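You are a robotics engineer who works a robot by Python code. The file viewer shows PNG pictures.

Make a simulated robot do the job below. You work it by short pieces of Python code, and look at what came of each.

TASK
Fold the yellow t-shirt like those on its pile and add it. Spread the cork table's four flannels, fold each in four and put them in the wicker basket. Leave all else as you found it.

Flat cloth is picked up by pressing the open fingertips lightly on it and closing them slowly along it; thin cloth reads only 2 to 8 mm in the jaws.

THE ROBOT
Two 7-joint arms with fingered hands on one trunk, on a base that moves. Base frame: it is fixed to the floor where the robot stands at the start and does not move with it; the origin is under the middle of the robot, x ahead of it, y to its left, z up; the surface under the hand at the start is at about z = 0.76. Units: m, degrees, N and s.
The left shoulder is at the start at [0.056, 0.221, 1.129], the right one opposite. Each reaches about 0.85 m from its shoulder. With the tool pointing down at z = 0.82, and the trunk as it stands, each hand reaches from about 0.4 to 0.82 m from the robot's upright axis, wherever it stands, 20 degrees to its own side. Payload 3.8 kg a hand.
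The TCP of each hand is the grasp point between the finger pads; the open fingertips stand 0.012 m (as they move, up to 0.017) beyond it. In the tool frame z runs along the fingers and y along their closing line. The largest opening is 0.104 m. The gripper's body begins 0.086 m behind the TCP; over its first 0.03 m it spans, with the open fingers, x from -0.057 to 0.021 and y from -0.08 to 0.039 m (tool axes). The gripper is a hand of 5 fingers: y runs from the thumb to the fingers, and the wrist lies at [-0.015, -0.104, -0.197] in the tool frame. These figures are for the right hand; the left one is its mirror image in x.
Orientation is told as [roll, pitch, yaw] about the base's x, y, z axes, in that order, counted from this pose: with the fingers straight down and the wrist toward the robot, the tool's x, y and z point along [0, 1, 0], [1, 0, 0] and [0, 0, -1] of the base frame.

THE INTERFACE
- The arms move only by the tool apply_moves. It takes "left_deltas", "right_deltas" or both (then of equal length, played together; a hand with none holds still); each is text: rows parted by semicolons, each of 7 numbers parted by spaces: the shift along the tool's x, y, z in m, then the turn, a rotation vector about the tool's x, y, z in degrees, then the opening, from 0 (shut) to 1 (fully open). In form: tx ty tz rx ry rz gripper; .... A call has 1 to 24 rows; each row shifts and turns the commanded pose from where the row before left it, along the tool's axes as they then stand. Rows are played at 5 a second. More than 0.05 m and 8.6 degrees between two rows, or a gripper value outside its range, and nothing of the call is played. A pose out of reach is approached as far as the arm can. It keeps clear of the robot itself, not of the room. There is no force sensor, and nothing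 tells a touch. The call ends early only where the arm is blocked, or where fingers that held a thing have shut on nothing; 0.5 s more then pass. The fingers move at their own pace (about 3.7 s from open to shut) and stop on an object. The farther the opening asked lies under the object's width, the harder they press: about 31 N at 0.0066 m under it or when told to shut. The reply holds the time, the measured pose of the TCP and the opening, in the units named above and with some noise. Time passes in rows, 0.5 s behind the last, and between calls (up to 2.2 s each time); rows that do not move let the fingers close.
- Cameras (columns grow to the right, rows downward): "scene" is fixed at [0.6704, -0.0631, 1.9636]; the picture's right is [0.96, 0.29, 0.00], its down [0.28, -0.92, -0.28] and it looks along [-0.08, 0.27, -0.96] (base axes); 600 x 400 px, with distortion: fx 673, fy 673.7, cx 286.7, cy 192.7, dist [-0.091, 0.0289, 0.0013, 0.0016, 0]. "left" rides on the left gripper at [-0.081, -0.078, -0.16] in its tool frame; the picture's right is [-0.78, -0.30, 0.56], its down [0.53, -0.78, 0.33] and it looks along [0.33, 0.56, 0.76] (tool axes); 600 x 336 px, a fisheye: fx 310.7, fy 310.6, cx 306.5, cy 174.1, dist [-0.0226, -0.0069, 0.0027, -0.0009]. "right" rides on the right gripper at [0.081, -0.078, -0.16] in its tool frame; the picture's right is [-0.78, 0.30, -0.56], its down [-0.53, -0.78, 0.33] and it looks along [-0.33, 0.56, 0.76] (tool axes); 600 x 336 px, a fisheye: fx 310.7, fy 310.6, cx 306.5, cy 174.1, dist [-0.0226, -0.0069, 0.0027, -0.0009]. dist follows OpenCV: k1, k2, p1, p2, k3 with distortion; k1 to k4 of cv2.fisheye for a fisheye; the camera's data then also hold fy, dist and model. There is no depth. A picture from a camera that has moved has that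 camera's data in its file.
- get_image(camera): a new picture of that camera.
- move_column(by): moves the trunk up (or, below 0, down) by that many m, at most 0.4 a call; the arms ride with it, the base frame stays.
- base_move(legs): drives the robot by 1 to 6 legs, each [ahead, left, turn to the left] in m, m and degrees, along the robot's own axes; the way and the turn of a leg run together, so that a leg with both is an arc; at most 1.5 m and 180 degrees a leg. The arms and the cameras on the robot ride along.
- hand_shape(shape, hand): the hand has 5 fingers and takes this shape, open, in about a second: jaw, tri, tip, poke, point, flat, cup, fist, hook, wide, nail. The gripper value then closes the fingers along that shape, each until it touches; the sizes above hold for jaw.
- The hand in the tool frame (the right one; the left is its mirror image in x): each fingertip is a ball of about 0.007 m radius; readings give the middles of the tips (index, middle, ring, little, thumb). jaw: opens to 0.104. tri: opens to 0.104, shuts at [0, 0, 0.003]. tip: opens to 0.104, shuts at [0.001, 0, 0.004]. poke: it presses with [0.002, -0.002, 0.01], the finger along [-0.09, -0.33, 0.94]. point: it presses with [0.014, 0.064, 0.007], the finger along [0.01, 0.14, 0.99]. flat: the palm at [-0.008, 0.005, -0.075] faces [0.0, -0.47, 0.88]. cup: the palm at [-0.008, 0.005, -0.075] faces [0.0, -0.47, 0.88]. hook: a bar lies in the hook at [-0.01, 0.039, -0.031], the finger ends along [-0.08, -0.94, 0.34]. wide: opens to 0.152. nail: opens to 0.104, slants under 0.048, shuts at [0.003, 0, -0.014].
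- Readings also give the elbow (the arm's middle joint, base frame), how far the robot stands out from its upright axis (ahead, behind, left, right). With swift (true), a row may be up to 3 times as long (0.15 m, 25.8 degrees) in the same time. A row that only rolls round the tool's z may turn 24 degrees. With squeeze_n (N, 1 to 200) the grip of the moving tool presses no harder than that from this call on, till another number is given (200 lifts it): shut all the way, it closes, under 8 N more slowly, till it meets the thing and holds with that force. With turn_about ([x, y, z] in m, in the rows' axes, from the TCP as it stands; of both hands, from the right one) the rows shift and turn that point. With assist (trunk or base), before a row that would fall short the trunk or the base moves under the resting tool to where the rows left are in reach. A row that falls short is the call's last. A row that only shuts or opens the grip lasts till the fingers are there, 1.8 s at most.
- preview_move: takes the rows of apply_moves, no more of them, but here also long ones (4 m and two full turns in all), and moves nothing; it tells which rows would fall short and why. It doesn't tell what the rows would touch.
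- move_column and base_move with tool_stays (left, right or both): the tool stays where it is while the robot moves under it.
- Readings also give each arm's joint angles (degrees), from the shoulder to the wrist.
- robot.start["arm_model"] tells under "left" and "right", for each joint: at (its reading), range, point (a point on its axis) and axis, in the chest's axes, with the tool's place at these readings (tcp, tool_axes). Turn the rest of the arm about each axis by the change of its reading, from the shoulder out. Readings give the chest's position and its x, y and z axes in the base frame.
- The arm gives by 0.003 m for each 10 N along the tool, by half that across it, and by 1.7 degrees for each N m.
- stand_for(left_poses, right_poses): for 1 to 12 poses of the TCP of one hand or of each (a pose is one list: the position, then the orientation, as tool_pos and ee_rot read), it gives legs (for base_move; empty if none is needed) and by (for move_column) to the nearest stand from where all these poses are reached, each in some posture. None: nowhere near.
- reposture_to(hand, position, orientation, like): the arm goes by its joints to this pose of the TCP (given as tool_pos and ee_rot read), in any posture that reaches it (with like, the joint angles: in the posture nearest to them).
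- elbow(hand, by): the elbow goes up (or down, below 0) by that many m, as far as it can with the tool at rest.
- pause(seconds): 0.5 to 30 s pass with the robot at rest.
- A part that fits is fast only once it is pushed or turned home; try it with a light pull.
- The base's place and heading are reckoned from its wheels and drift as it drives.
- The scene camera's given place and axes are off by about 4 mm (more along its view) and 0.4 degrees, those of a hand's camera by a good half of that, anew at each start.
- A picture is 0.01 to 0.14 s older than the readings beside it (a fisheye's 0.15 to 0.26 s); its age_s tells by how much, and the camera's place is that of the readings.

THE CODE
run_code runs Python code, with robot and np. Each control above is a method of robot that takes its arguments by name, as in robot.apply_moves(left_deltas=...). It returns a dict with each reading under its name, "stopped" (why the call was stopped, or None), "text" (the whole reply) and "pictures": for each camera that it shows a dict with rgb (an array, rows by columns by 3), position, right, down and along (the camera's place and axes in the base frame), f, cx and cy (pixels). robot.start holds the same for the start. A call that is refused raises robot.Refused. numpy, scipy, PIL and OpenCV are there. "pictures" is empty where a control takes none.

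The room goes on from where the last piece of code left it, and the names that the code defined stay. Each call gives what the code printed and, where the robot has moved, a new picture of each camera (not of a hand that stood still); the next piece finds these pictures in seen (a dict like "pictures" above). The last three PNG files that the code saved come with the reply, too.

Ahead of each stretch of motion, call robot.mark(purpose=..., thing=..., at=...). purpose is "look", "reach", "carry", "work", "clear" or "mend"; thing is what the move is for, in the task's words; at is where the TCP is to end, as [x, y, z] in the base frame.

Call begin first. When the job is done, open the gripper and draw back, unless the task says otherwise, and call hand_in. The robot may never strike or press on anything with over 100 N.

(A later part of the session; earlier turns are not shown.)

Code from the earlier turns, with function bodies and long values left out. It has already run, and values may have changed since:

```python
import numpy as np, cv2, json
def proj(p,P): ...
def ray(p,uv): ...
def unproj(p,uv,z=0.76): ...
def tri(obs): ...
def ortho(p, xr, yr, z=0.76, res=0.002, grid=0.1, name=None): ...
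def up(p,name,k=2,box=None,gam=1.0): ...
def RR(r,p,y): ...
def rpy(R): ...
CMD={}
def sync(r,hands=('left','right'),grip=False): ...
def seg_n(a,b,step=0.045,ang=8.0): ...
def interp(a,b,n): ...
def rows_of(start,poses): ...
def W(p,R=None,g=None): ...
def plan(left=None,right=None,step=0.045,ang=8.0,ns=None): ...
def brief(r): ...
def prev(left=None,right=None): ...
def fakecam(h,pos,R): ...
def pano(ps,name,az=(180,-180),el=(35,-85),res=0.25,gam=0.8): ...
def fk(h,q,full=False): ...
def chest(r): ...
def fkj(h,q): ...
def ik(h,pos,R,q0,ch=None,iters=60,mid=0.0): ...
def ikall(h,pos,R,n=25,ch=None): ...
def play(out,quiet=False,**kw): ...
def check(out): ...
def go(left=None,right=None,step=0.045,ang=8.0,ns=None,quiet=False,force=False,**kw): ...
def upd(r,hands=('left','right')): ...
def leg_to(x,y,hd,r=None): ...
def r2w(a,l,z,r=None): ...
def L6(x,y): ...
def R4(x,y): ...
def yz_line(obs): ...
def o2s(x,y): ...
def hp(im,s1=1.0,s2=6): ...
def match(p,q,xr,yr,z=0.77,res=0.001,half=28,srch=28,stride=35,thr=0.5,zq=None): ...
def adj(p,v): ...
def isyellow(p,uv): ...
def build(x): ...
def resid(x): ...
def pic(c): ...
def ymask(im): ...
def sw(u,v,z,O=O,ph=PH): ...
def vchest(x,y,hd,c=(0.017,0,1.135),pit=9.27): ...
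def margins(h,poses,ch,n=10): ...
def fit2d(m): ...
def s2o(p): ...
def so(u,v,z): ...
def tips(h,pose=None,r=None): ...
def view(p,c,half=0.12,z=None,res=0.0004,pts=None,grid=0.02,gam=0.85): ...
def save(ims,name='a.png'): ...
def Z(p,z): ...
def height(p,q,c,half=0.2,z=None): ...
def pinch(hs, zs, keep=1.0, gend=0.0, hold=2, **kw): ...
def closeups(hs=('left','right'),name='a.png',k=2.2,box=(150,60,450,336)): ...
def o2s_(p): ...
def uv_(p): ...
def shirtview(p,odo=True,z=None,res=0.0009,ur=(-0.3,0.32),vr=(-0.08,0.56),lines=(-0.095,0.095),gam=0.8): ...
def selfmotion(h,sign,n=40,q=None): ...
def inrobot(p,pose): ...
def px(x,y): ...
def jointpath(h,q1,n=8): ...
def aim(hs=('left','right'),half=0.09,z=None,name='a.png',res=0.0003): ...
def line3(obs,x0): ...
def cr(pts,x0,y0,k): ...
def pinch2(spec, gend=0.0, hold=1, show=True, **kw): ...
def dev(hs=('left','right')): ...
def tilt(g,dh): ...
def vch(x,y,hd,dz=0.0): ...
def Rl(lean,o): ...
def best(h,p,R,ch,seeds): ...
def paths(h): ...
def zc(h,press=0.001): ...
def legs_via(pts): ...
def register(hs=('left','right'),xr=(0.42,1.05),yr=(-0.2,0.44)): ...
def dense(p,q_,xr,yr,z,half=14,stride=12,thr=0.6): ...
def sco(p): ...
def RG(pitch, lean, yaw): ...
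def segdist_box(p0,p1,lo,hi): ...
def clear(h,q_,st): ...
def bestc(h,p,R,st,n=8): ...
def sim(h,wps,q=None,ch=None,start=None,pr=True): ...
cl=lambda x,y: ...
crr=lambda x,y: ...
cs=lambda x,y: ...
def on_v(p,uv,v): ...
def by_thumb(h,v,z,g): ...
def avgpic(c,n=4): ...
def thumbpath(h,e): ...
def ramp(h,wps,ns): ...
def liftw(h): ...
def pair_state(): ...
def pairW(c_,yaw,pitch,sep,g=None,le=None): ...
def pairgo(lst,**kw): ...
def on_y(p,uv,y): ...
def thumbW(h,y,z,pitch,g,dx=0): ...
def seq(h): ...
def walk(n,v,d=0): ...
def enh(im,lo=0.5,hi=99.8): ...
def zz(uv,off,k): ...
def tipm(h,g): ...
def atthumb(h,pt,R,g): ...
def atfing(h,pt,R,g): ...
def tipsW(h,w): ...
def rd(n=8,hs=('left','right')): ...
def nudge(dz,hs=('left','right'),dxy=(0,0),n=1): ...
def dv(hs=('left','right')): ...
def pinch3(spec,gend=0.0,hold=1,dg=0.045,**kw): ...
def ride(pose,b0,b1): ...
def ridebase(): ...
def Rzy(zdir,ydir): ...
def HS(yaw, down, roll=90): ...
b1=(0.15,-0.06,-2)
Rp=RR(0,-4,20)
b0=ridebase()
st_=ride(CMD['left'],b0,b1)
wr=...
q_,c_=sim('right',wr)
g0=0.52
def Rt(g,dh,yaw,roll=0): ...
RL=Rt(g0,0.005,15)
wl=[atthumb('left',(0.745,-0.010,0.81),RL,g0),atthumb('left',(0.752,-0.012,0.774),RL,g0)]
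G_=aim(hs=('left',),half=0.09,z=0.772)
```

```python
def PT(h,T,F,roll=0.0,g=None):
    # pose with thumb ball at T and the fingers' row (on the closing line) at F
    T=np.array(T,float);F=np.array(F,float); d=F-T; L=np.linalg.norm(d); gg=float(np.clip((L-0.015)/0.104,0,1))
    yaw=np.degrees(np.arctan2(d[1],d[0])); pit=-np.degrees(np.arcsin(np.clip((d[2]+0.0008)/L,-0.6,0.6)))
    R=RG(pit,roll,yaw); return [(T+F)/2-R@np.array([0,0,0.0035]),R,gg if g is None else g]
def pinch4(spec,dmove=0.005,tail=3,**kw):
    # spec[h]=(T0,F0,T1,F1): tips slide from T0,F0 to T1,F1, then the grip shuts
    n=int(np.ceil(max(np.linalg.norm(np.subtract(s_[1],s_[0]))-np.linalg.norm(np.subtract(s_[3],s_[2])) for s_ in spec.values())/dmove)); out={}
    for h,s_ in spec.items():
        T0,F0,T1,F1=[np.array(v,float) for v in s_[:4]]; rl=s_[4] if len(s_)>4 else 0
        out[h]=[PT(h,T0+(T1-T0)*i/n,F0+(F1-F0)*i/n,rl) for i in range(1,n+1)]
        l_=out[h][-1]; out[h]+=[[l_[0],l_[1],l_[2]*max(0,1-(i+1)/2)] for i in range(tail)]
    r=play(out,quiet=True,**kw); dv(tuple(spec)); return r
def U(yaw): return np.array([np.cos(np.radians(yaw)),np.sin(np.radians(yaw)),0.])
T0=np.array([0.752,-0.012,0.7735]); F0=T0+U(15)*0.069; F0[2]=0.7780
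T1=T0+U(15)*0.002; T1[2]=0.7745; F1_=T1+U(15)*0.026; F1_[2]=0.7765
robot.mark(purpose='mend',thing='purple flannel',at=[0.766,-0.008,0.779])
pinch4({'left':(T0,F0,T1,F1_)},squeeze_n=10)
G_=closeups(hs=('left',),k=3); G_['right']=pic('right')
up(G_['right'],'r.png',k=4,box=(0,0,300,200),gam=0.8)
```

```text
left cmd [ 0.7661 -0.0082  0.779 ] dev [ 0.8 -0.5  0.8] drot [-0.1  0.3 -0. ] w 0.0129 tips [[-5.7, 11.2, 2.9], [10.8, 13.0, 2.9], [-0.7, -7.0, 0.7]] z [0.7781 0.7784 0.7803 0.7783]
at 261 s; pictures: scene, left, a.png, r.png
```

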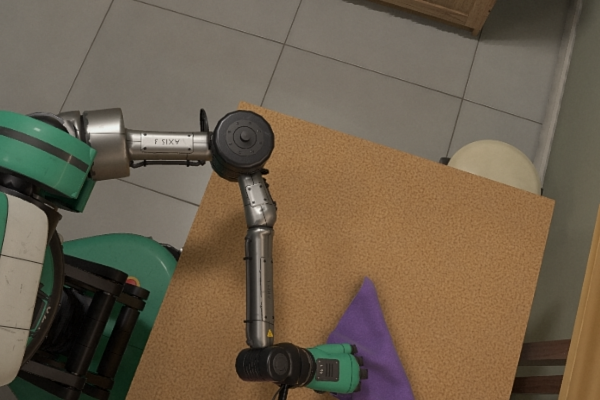

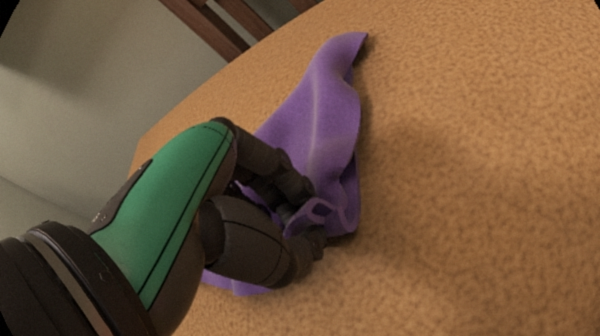

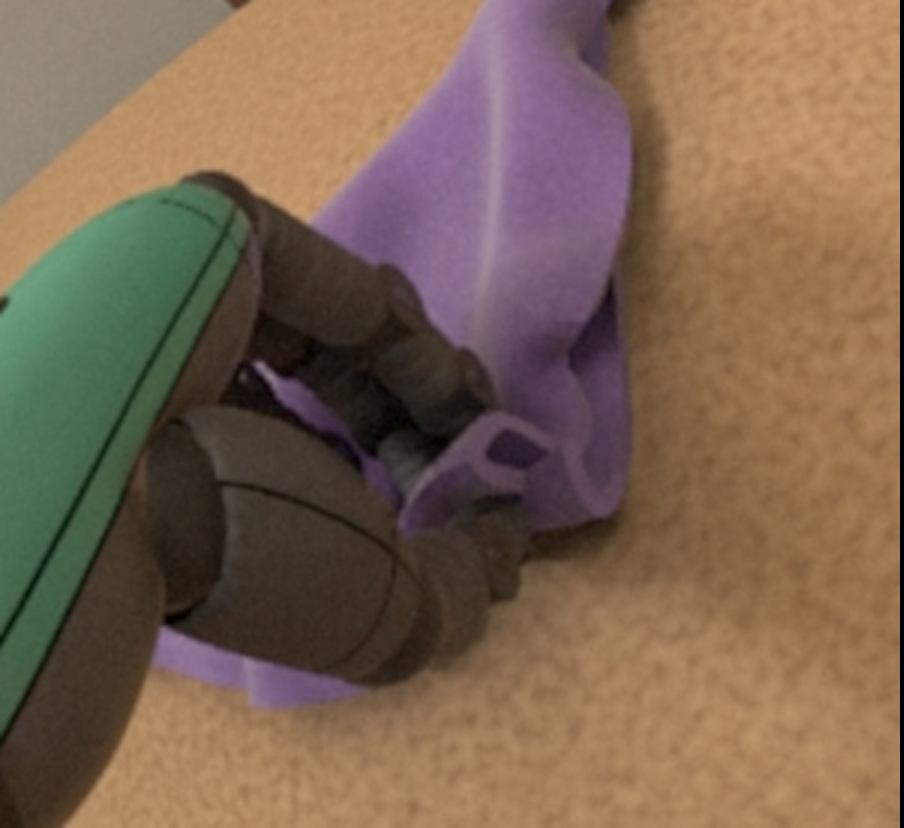

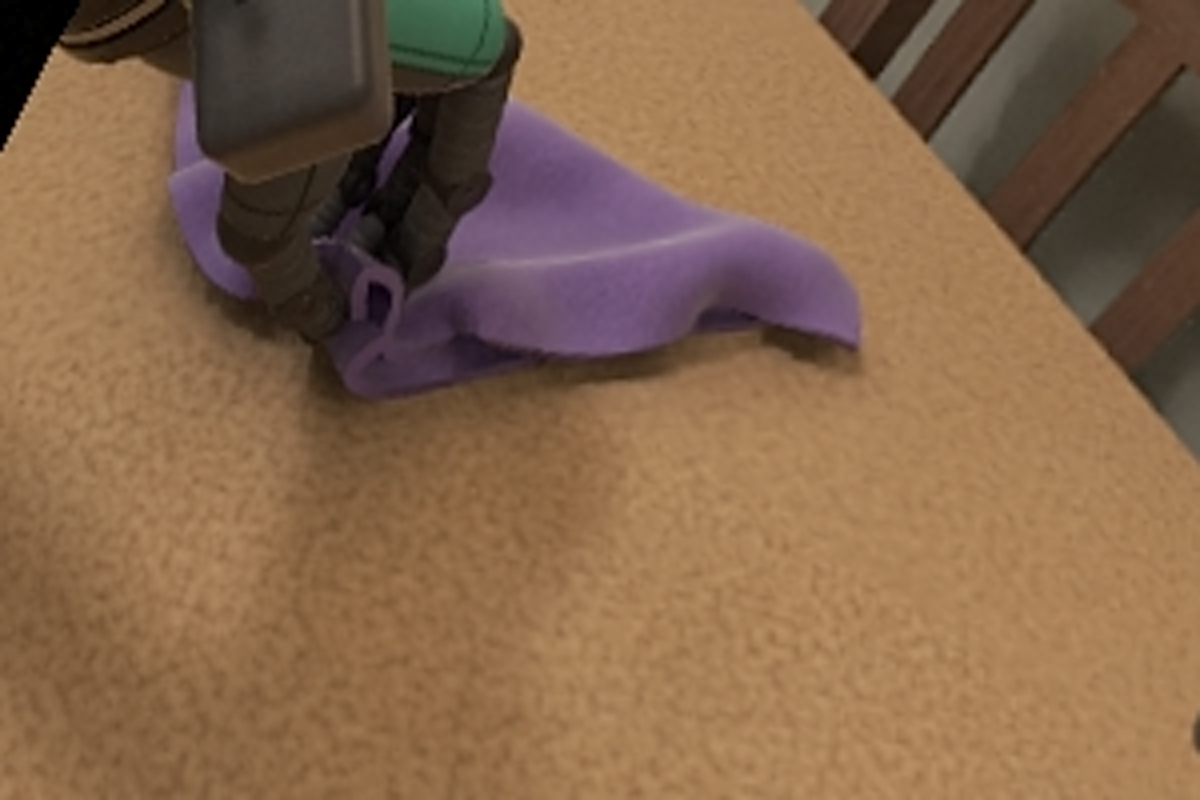

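```python
go(left=[W((0.775,0.002,0.815),(0,-6,17))],ns=[3]); dv(('left',))
G_=closeups(hs=('left',),k=3); G_['right']=pic('right')
up(G_['right'],'r.png',k=4,box=(0,0,300,200),gam=0.8)
```

```text
t 261.6 stopped: None | base [0.1471, -0.0558, -1.7] trunk [-0.131, 0.326]
  left [0.7757, 0.0019, 0.8146] [0.0, -6.2, 16.9] w 0.0112 q [95.7, 30.8, -84.5, 99.1, 38.3, -88.8, 86.3]
  right [0.7706, -0.2709, 0.8892] [-0.1, -14.1, 25.0] w 0.0564 q [80.4, 60.9, -56.8, 106.9, 67.1, -54.1, 17.7]
left cmd [0.775 0.002 0.815] dev [ 0.7 -0.1 -0.4] drot [-0.2 -0.   0.1] w 0.0112 tips [[-5.7, 11.2, 2.9], [12.2, 11.9, 3.8], [-0.3, -6.3, 0.8]] z [0.8129 0.8121 0.8155 0.8131]
at 262 s; pictures: scene, left, a.png, r.png
```

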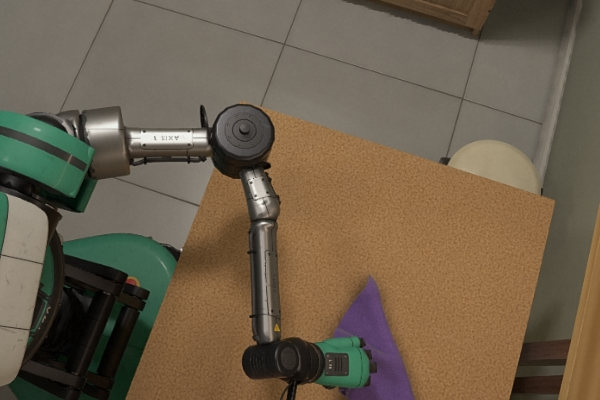

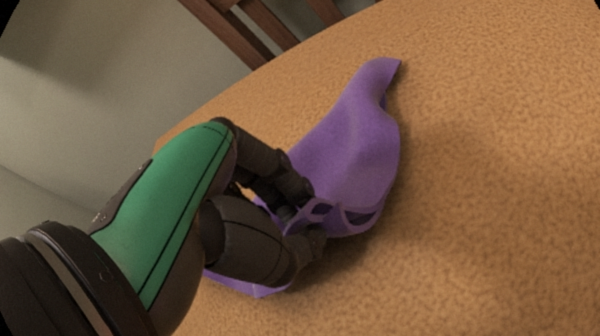

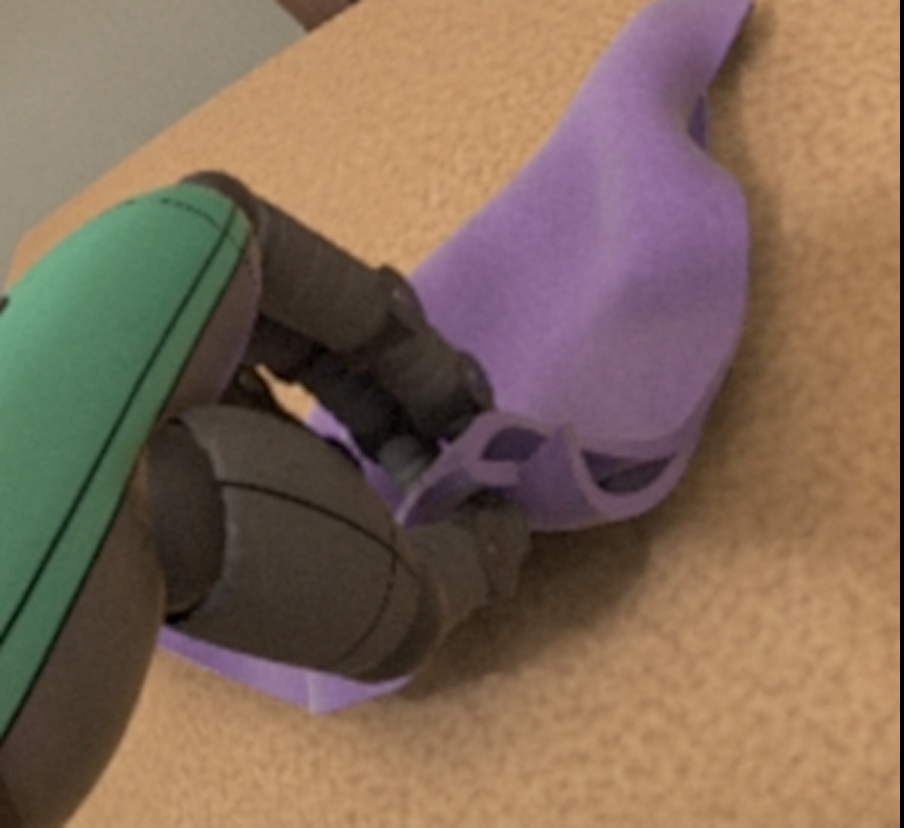

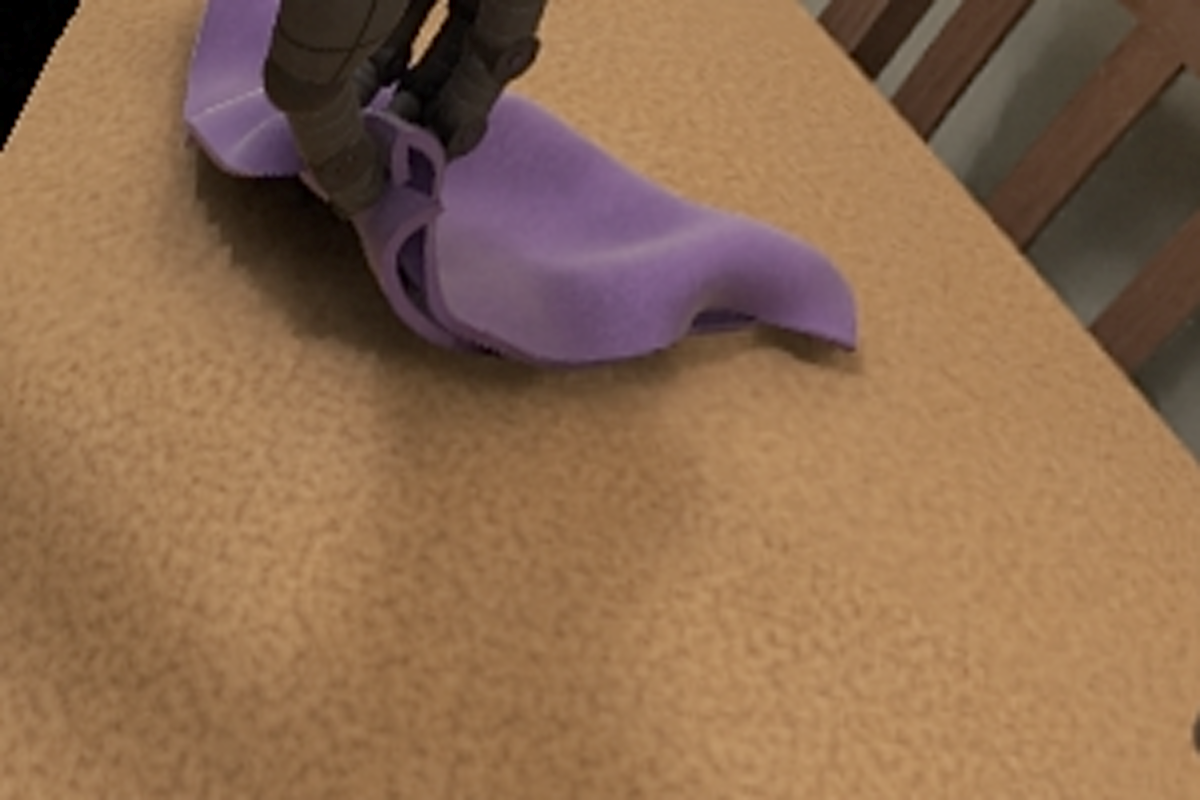

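```python
robot.mark(purpose='mend',thing='purple flannel',at=[0.765,-0.002,0.80])
Fq=np.array([0.783,0.004,0.798]); 
wl=[PT('left',Fq-U(17)*0.022-[0,0,0.001],Fq,g=0.0),PT('left',Fq-U(17)*0.04-[0,0,0.002],Fq)]
print(wl[1][2])
go(left=wl,ns=[1,5],quiet=True); dv(('left',))
G_=closeups(hs=('left',),k=3); G_['right']=pic('right')
up(G_['right'],'r.png',k=4,box=(0,0,300,200),gam=0.8)
```

```text
0.24086508450963076
left cmd [ 0.7636 -0.0019  0.8005] dev [-0.  -0.4 -0.8] drot [-0.2 -0.   0.2] w 0.0258 tips [[-5.5, 20.1, 3.5], [11.0, 21.0, 3.5], [0.5, -21.5, 3.4]] z [0.7977 0.7977 0.7996 0.7947]
at 263 s; pictures: scene, left, a.png, r.png
```

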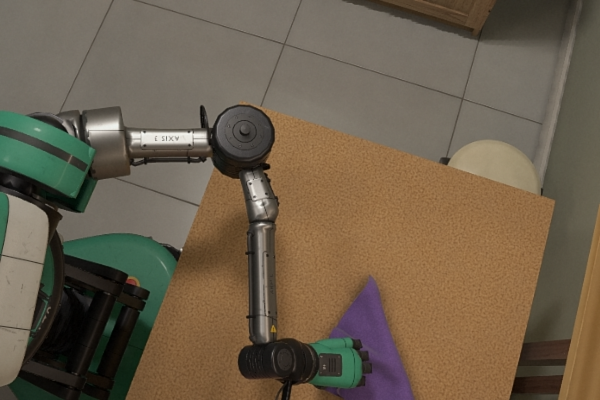

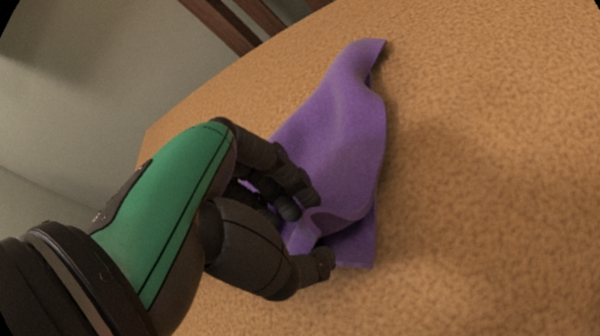

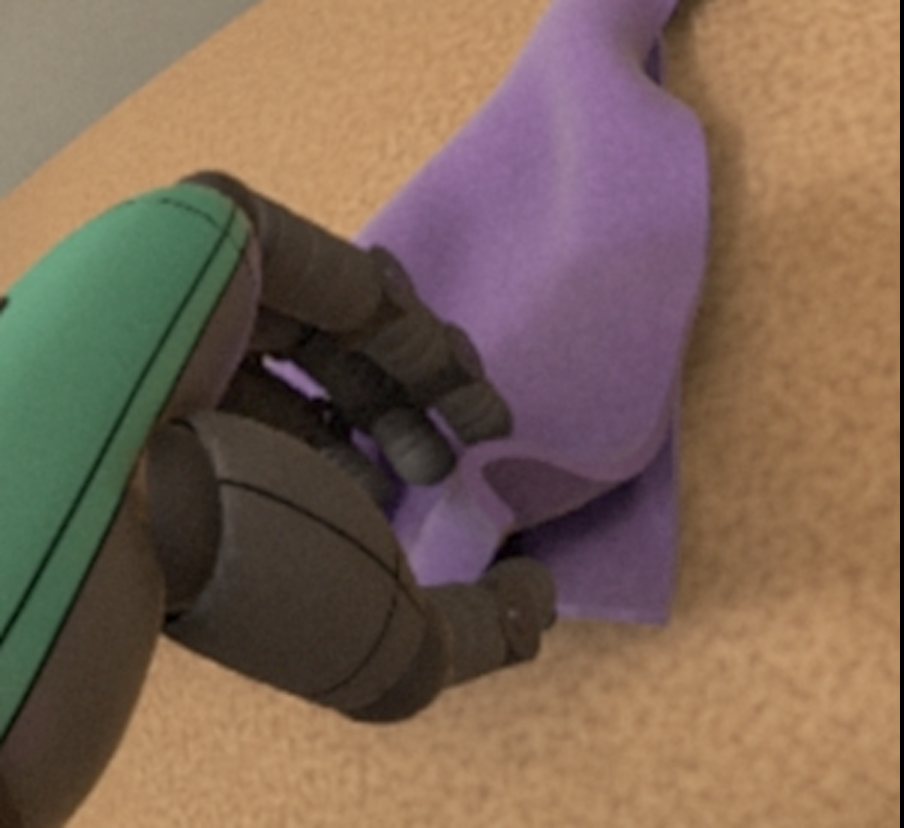

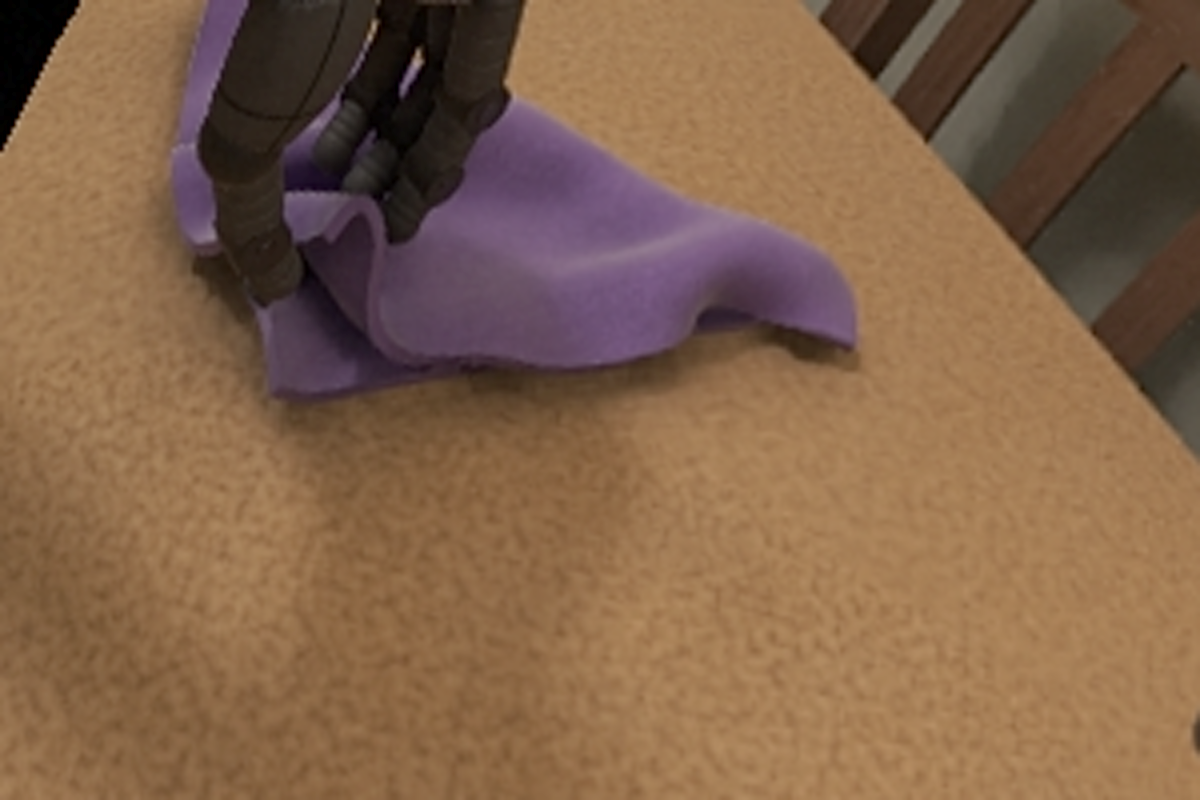

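```python
Fq=np.array([0.784,0.004,0.788]); T0=Fq-U(17)*0.040; T0[2]=0.783; T1=Fq-U(17)*0.022; T1[2]=0.786
go(left=[PT('left',T0,Fq)],ns=[2],quiet=True)
pinch4({'left':(T0,Fq,T1,Fq)},tail=4,squeeze_n=10)
G_=closeups(hs=('left',),k=3); G_['right']=pic('right')
up(G_['right'],'r.png',k=4,box=(0,0,300,200),gam=0.8)
```

```text
left cmd [7.731e-01 7.000e-04 7.905e-01] dev [-0.1  0.1 -0.6] drot [-0.   0.2  0.2] w 0.0041 tips [[-5.8, 8.4, 3.7], [11.5, 7.9, 3.2], [-0.1, -8.0, 1.5]] z [0.7873 0.7878 0.7895 0.7874]
at 267 s; pictures: scene, left, a.png, r.png
```

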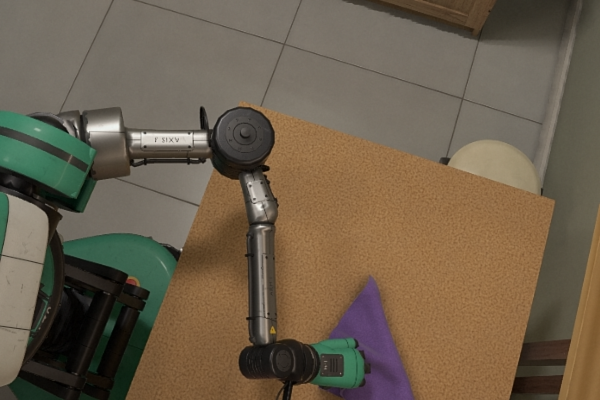

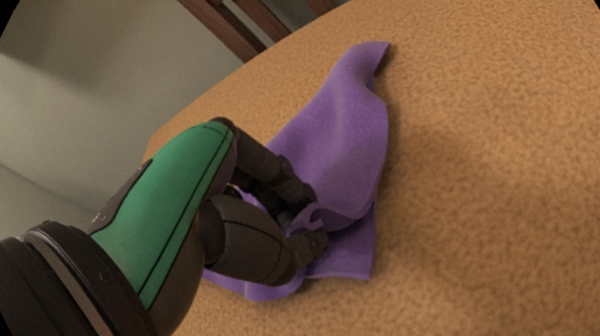

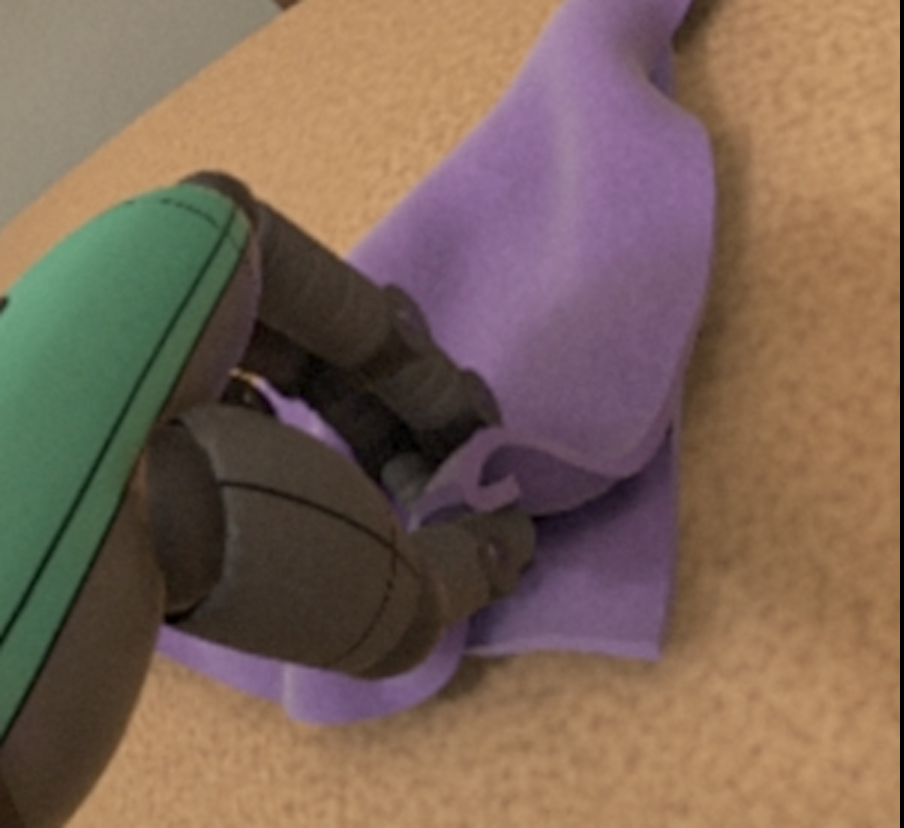

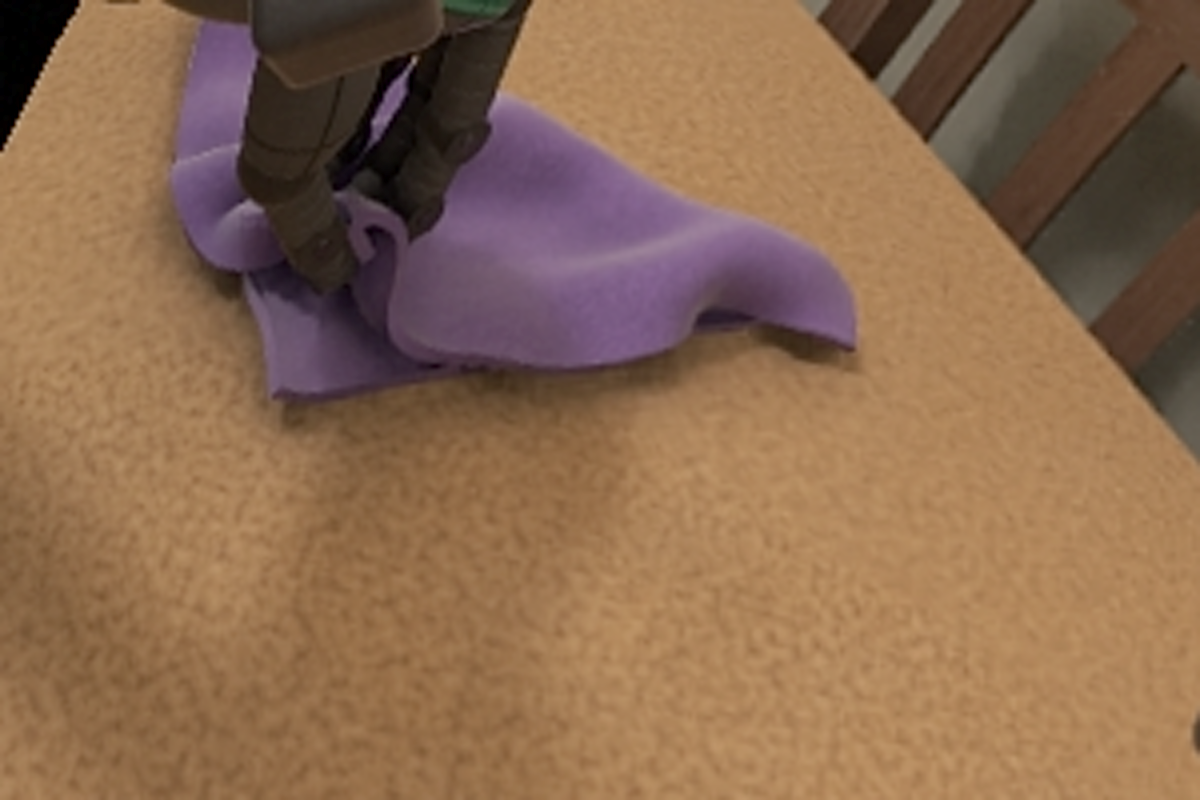

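```python
wl=[W((0.79,0.012,0.83),(0,-8,18)),W((0.84,0.05,0.872),(0,-12,24)),W((0.90,0.10,0.86),(0,-18,30)),W((0.95,0.14,0.815),(0,-22,34)),W((0.965,0.152,0.797),(0,-22,35))]
sim('left',wl)
robot.mark(purpose='work',thing='purple flannel',at=list(wl[-1][0]))
go(left=wl,ns=[2,3,3,3,2]); dv(('left',))
G_={h_:avgpic(h_,2) for h_ in ('left','right','scene')}
save([enh(ortho(p_,(0.68,1.04),(-0.12,0.24),z=0.77,res=0.0006,grid=0.05)) for p_ in (sco(G_['scene']),G_['right'])],'a.png')
up(G_['left'],'l.png',gam=0.8); up(G_['right'],'r.png',gam=0.8)
```

```text
left [0.79  0.012 0.83 ] [ 98  31 -85  98  38 -89  86] err 0.000 marg 26 elbow [0.51 0.28 1.  ] ymax 0.28
   left [0.84  0.05  0.872] [101  30 -83  89  37 -88  83] err 0.000 marg 26 elbow [0.51 0.27 1.02] ymax 0.28
   left [0.9  0.1  0.86] [101  28 -86  76  31 -82  84] err 0.000 marg 29 elbow [0.52 0.26 1.02] ymax 0.27
   left [0.95  0.14  0.815] [ 97  22 -89  58  25 -71  86] err 0.000 marg 38 elbow [0.53 0.23 1.  ] ymax 0.25
   left [0.965 0.152 0.797] [ 96  19 -89  49  25 -67  85] err 0.000 marg 41 elbow [0.53 0.22 0.99] ymax 0.22
t 269.7 stopped: None | base [0.1471, -0.0558, -1.7] trunk [-0.131, 0.326]
  left [0.9647, 0.1525, 0.7963] [0.1, -22.1, 34.9] w 0.0037 q [95.2, 18.5, -88.2, 49.0, 23.7, -66.9, 85.1]
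  right [0.7706, -0.2708, 0.8893] [-0.1, -14.1, 25.0] w 0.0564 q [80.3, 60.9, -56.9, 106.9, 67.1, -54.1, 17.7]
left cmd [0.965 0.152 0.797] dev [-0.3  0.5 -0.7] drot [-0.1  0.1  0.1] w 0.0037 tips [[-5.8, 8.4, 3.7], [11.2, 8.7, 4.2], [0.1, -7.1, 1.9]] z [0.796  0.7957 0.7966 0.7919]
at 270 s; pictures: scene, left, a.png, l.png, r.png
```

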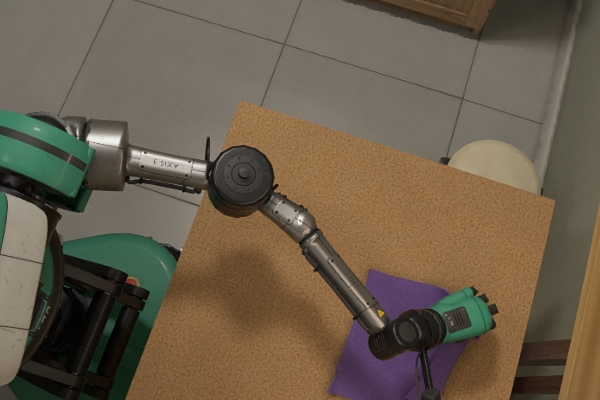

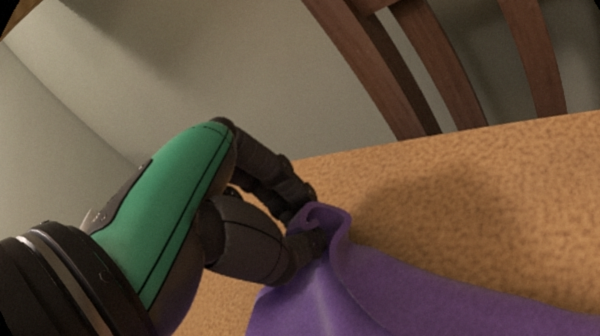

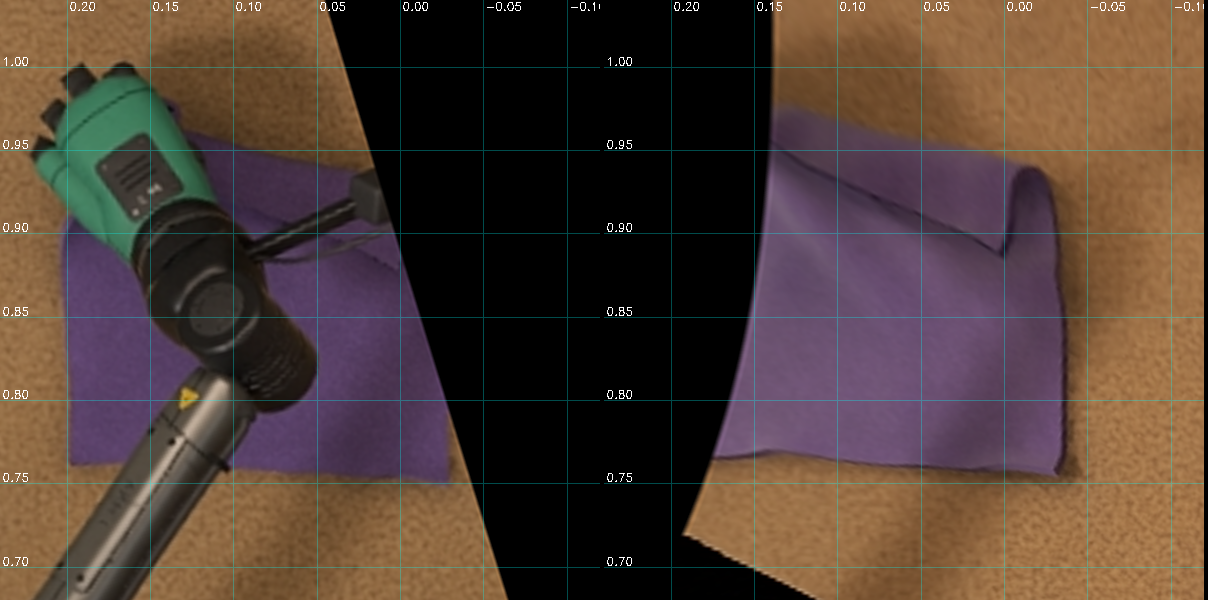

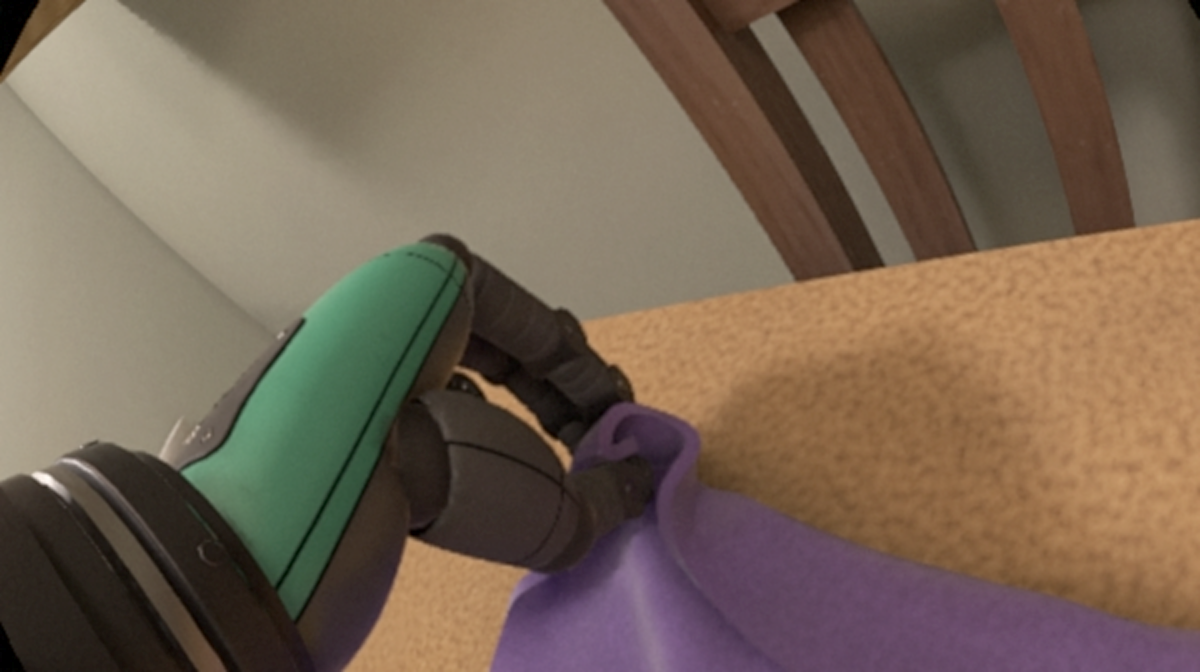

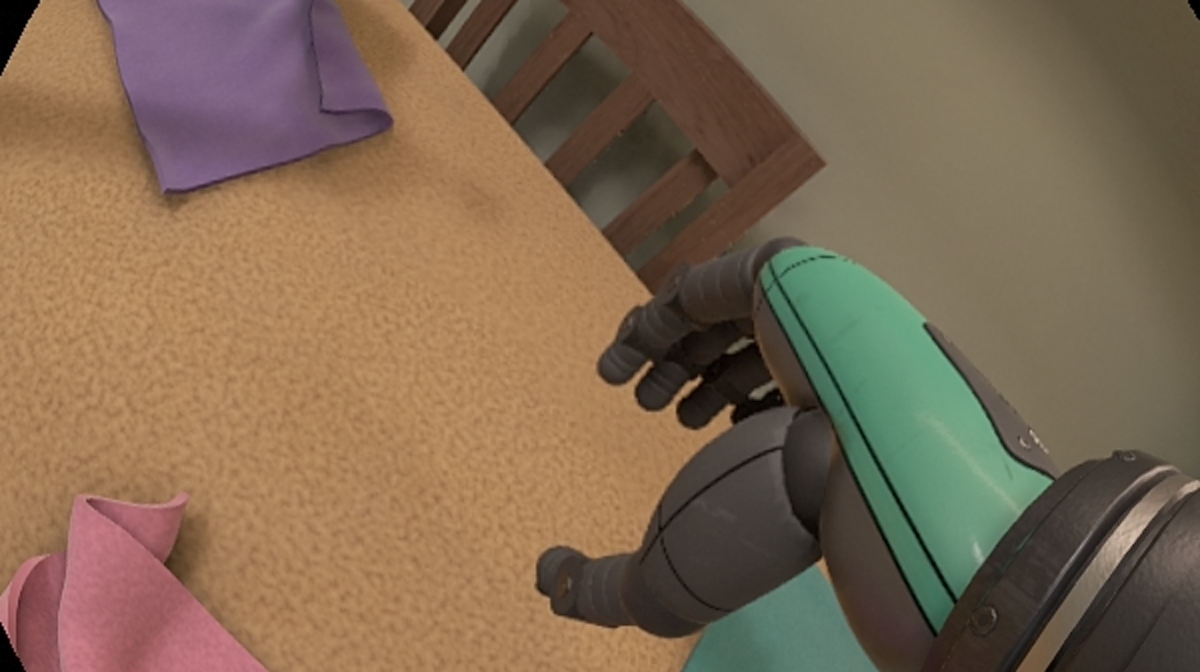

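```python
Ra=RR(0,-24,33); Rb=RR(0,-30,10)
wl=[atthumb('left',(0.958,0.148,0.784),Ra,0.0),atthumb('left',(0.960,0.150,0.783),Ra,0.3),atthumb('left',(0.985,0.178,0.781),RR(0,-32,30),0.35),atthumb('left',(0.97,0.16,0.825),RR(0,-32,25),0.35),atthumb('left',(0.88,0.04,0.825),Rb,0.35)]
sim('left',wl+[atthumb('left',(0.865,0.01,0.779),Rb,0.35),atthumb('left',(0.975,-0.005,0.779),RR(0,-38,0),0.35)])
robot.mark(purpose='clear',thing='purple flannel',at=list(wl[-1][0]))
go(left=wl,ns=[1,5,3,2,4])
G_={h_:avgpic(h_,2) for h_ in ('left','right','scene')}
save([enh(ortho(p_,(0.68,1.04),(-0.12,0.24),z=0.77,res=0.0006,grid=0.05)) for p_ in (sco(G_['scene']),G_['right'])],'a.png')
aim(hs=('left',),half=0.1,z=0.775,name='l.png'); up(G_['right'],'r.png',gam=0.8)
```

```text
left [0.963 0.151 0.79 ] [ 94  20 -89  52  21 -66  87] err 0.000 marg 43 elbow [0.52 0.23 0.98] ymax 0.23
   left [0.977 0.161 0.795] [ 95  18 -89  46  22 -62  85] err 0.000 marg 41 elbow [0.53 0.22 0.99] ymax 0.22
   left [1.002 0.188 0.797] [ 94  18 -92  41  14 -53  90] err 0.000 marg 38 elbow [0.53 0.21 0.98] ymax 0.22
   left [0.988 0.169 0.841] [ 98  26 -91  57  16 -58  86] err 0.000 marg 45 elbow [0.52 0.25 1.  ] ymax 0.25
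   left [0.9   0.044 0.84 ] [ 98  32 -92  86  16 -66  87] err 0.000 marg 49 elbow [0.51 0.28 1.  ] ymax 0.28
   left [0.885 0.014 0.794] [ 94  27 -94  85  11 -68  93] err 0.000 marg 47 elbow [0.51 0.26 0.98] ymax 0.27
   left [ 0.993 -0.005  0.797] [ 93  13 -95  50   2 -39  94] err 0.000 marg 36 elbow [0.53 0.19 0.97] ymax 0.24
t 273.3 stopped: None | base [0.1471, -0.0558, -1.7] trunk [-0.131, 0.326]
  left [0.8999, 0.0427, 0.8402] [0.4, -30.0, 10.0] w 0.036 q [99.0, 31.5, -93.5, 86.2, 16.4, -66.3, 87.9]
  right [0.7708, -0.2708, 0.889] [-0.1, -14.1, 25.0] w 0.0564 q [80.5, 60.9, -56.8, 107.0, 67.2, -54.2, 17.7]
at 273 s; pictures: scene, left, a.png, l.png, r.png
```

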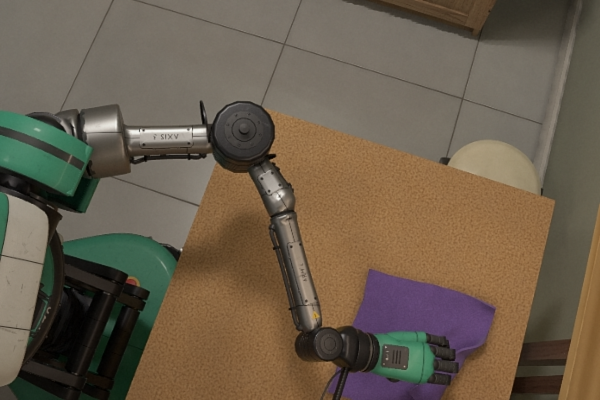

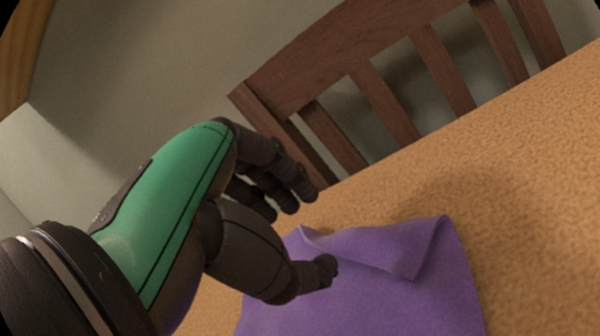

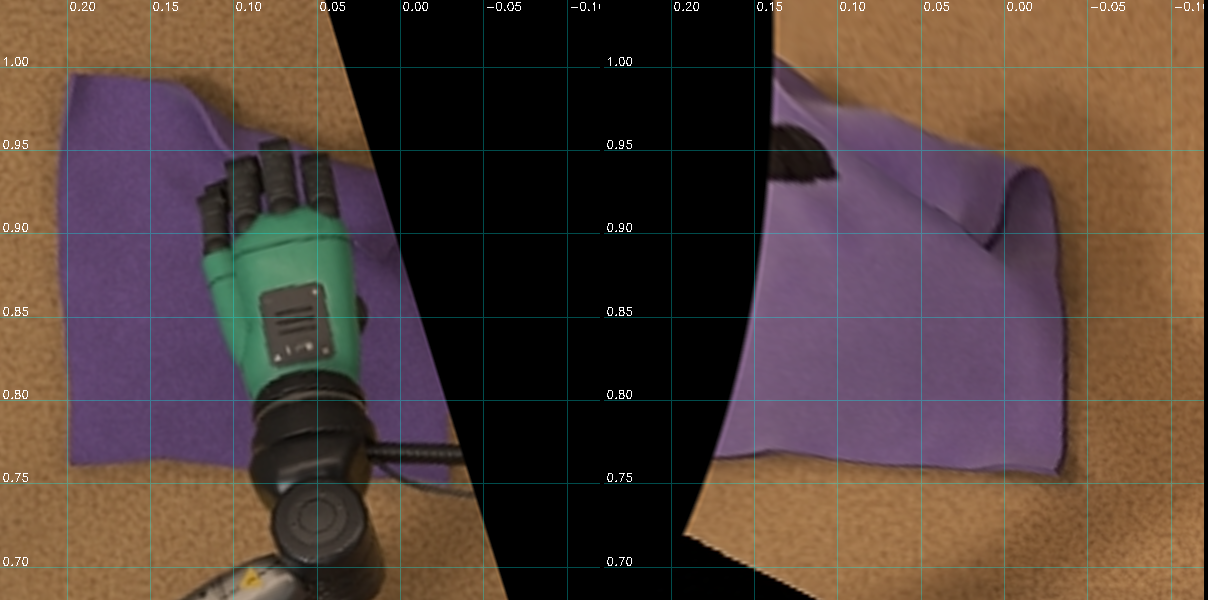

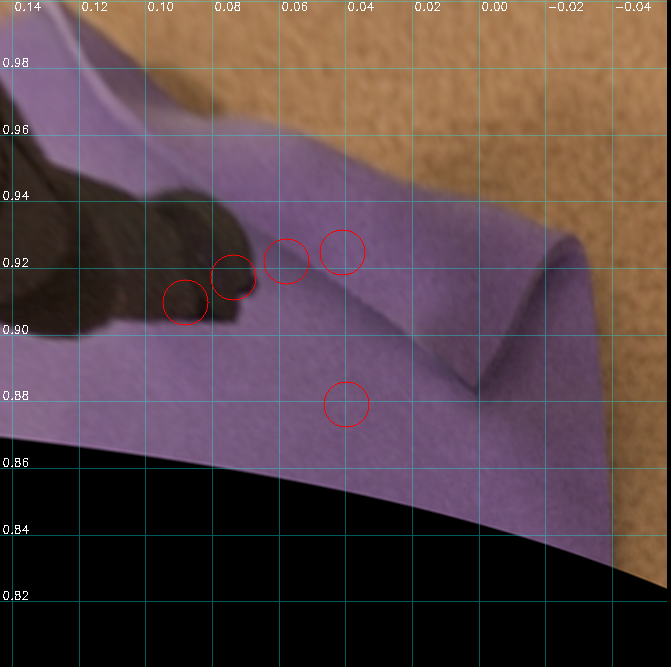

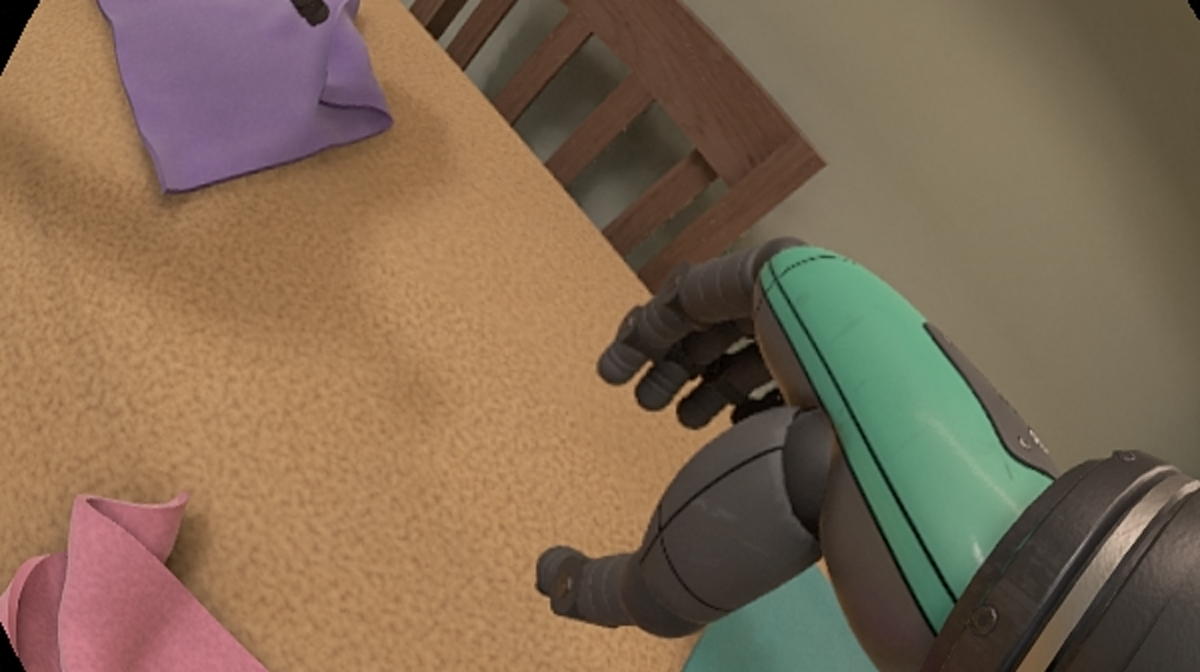

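```python
wl=[atthumb('left',(0.878,0.026,0.780),RR(0,-30,5),0.35),atthumb('left',(0.975,-0.01,0.780),RR(0,-34,-3),0.35),atthumb('left',(0.985,-0.015,0.785),RR(0,-34,-3),0.35),atthumb('left',(0.95,-0.02,0.85),RR(0,-28,-5),0.45)]
sim('left',wl)
robot.mark(purpose='work',thing='purple flannel',at=list(wl[1][0]))
go(left=wl,ns=[3,6,1,2])
G_={h_:avgpic(h_,2) for h_ in ('left','right','scene')}
save([enh(ortho(p_,(0.68,1.04),(-0.12,0.24),z=0.77,res=0.0006,grid=0.05)) for p_ in (sco(G_['scene']),G_['right'])],'a.png')
```

```text
left [0.899 0.028 0.795] [ 95  31 -96  84  12 -59  91] err 0.000 marg 51 elbow [0.51 0.28 0.99] ymax 0.28
   left [ 0.995 -0.011  0.797] [ 95  13 -96  49  11 -34  86] err 0.000 marg 35 elbow [0.53 0.19 0.98] ymax 0.25
   left [ 1.005 -0.016  0.802] [ 95  10 -96  43  14 -32  84] err 0.000 marg 32 elbow [0.53 0.17 0.98] ymax 0.17
   left [ 0.976 -0.022  0.867] [104  17 -95  58  33 -41  68] err 0.000 marg 37 elbow [0.53 0.21 1.02] ymax 0.21
t 276.2 stopped: None | base [0.1471, -0.0558, -1.8] trunk [-0.131, 0.326]
  left [0.9754, -0.0235, 0.8658] [0.1, -27.8, -5.1] w 0.0462 q [103.5, 16.7, -94.9, 57.6, 33.4, -41.0, 68.3]
  right [0.7708, -0.2712, 0.8887] [0.0, -14.1, 24.9] w 0.0564 q [80.4, 60.9, -56.9, 106.9, 67.1, -54.1, 17.7]
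at 276 s; pictures: scene, left, a.png
```

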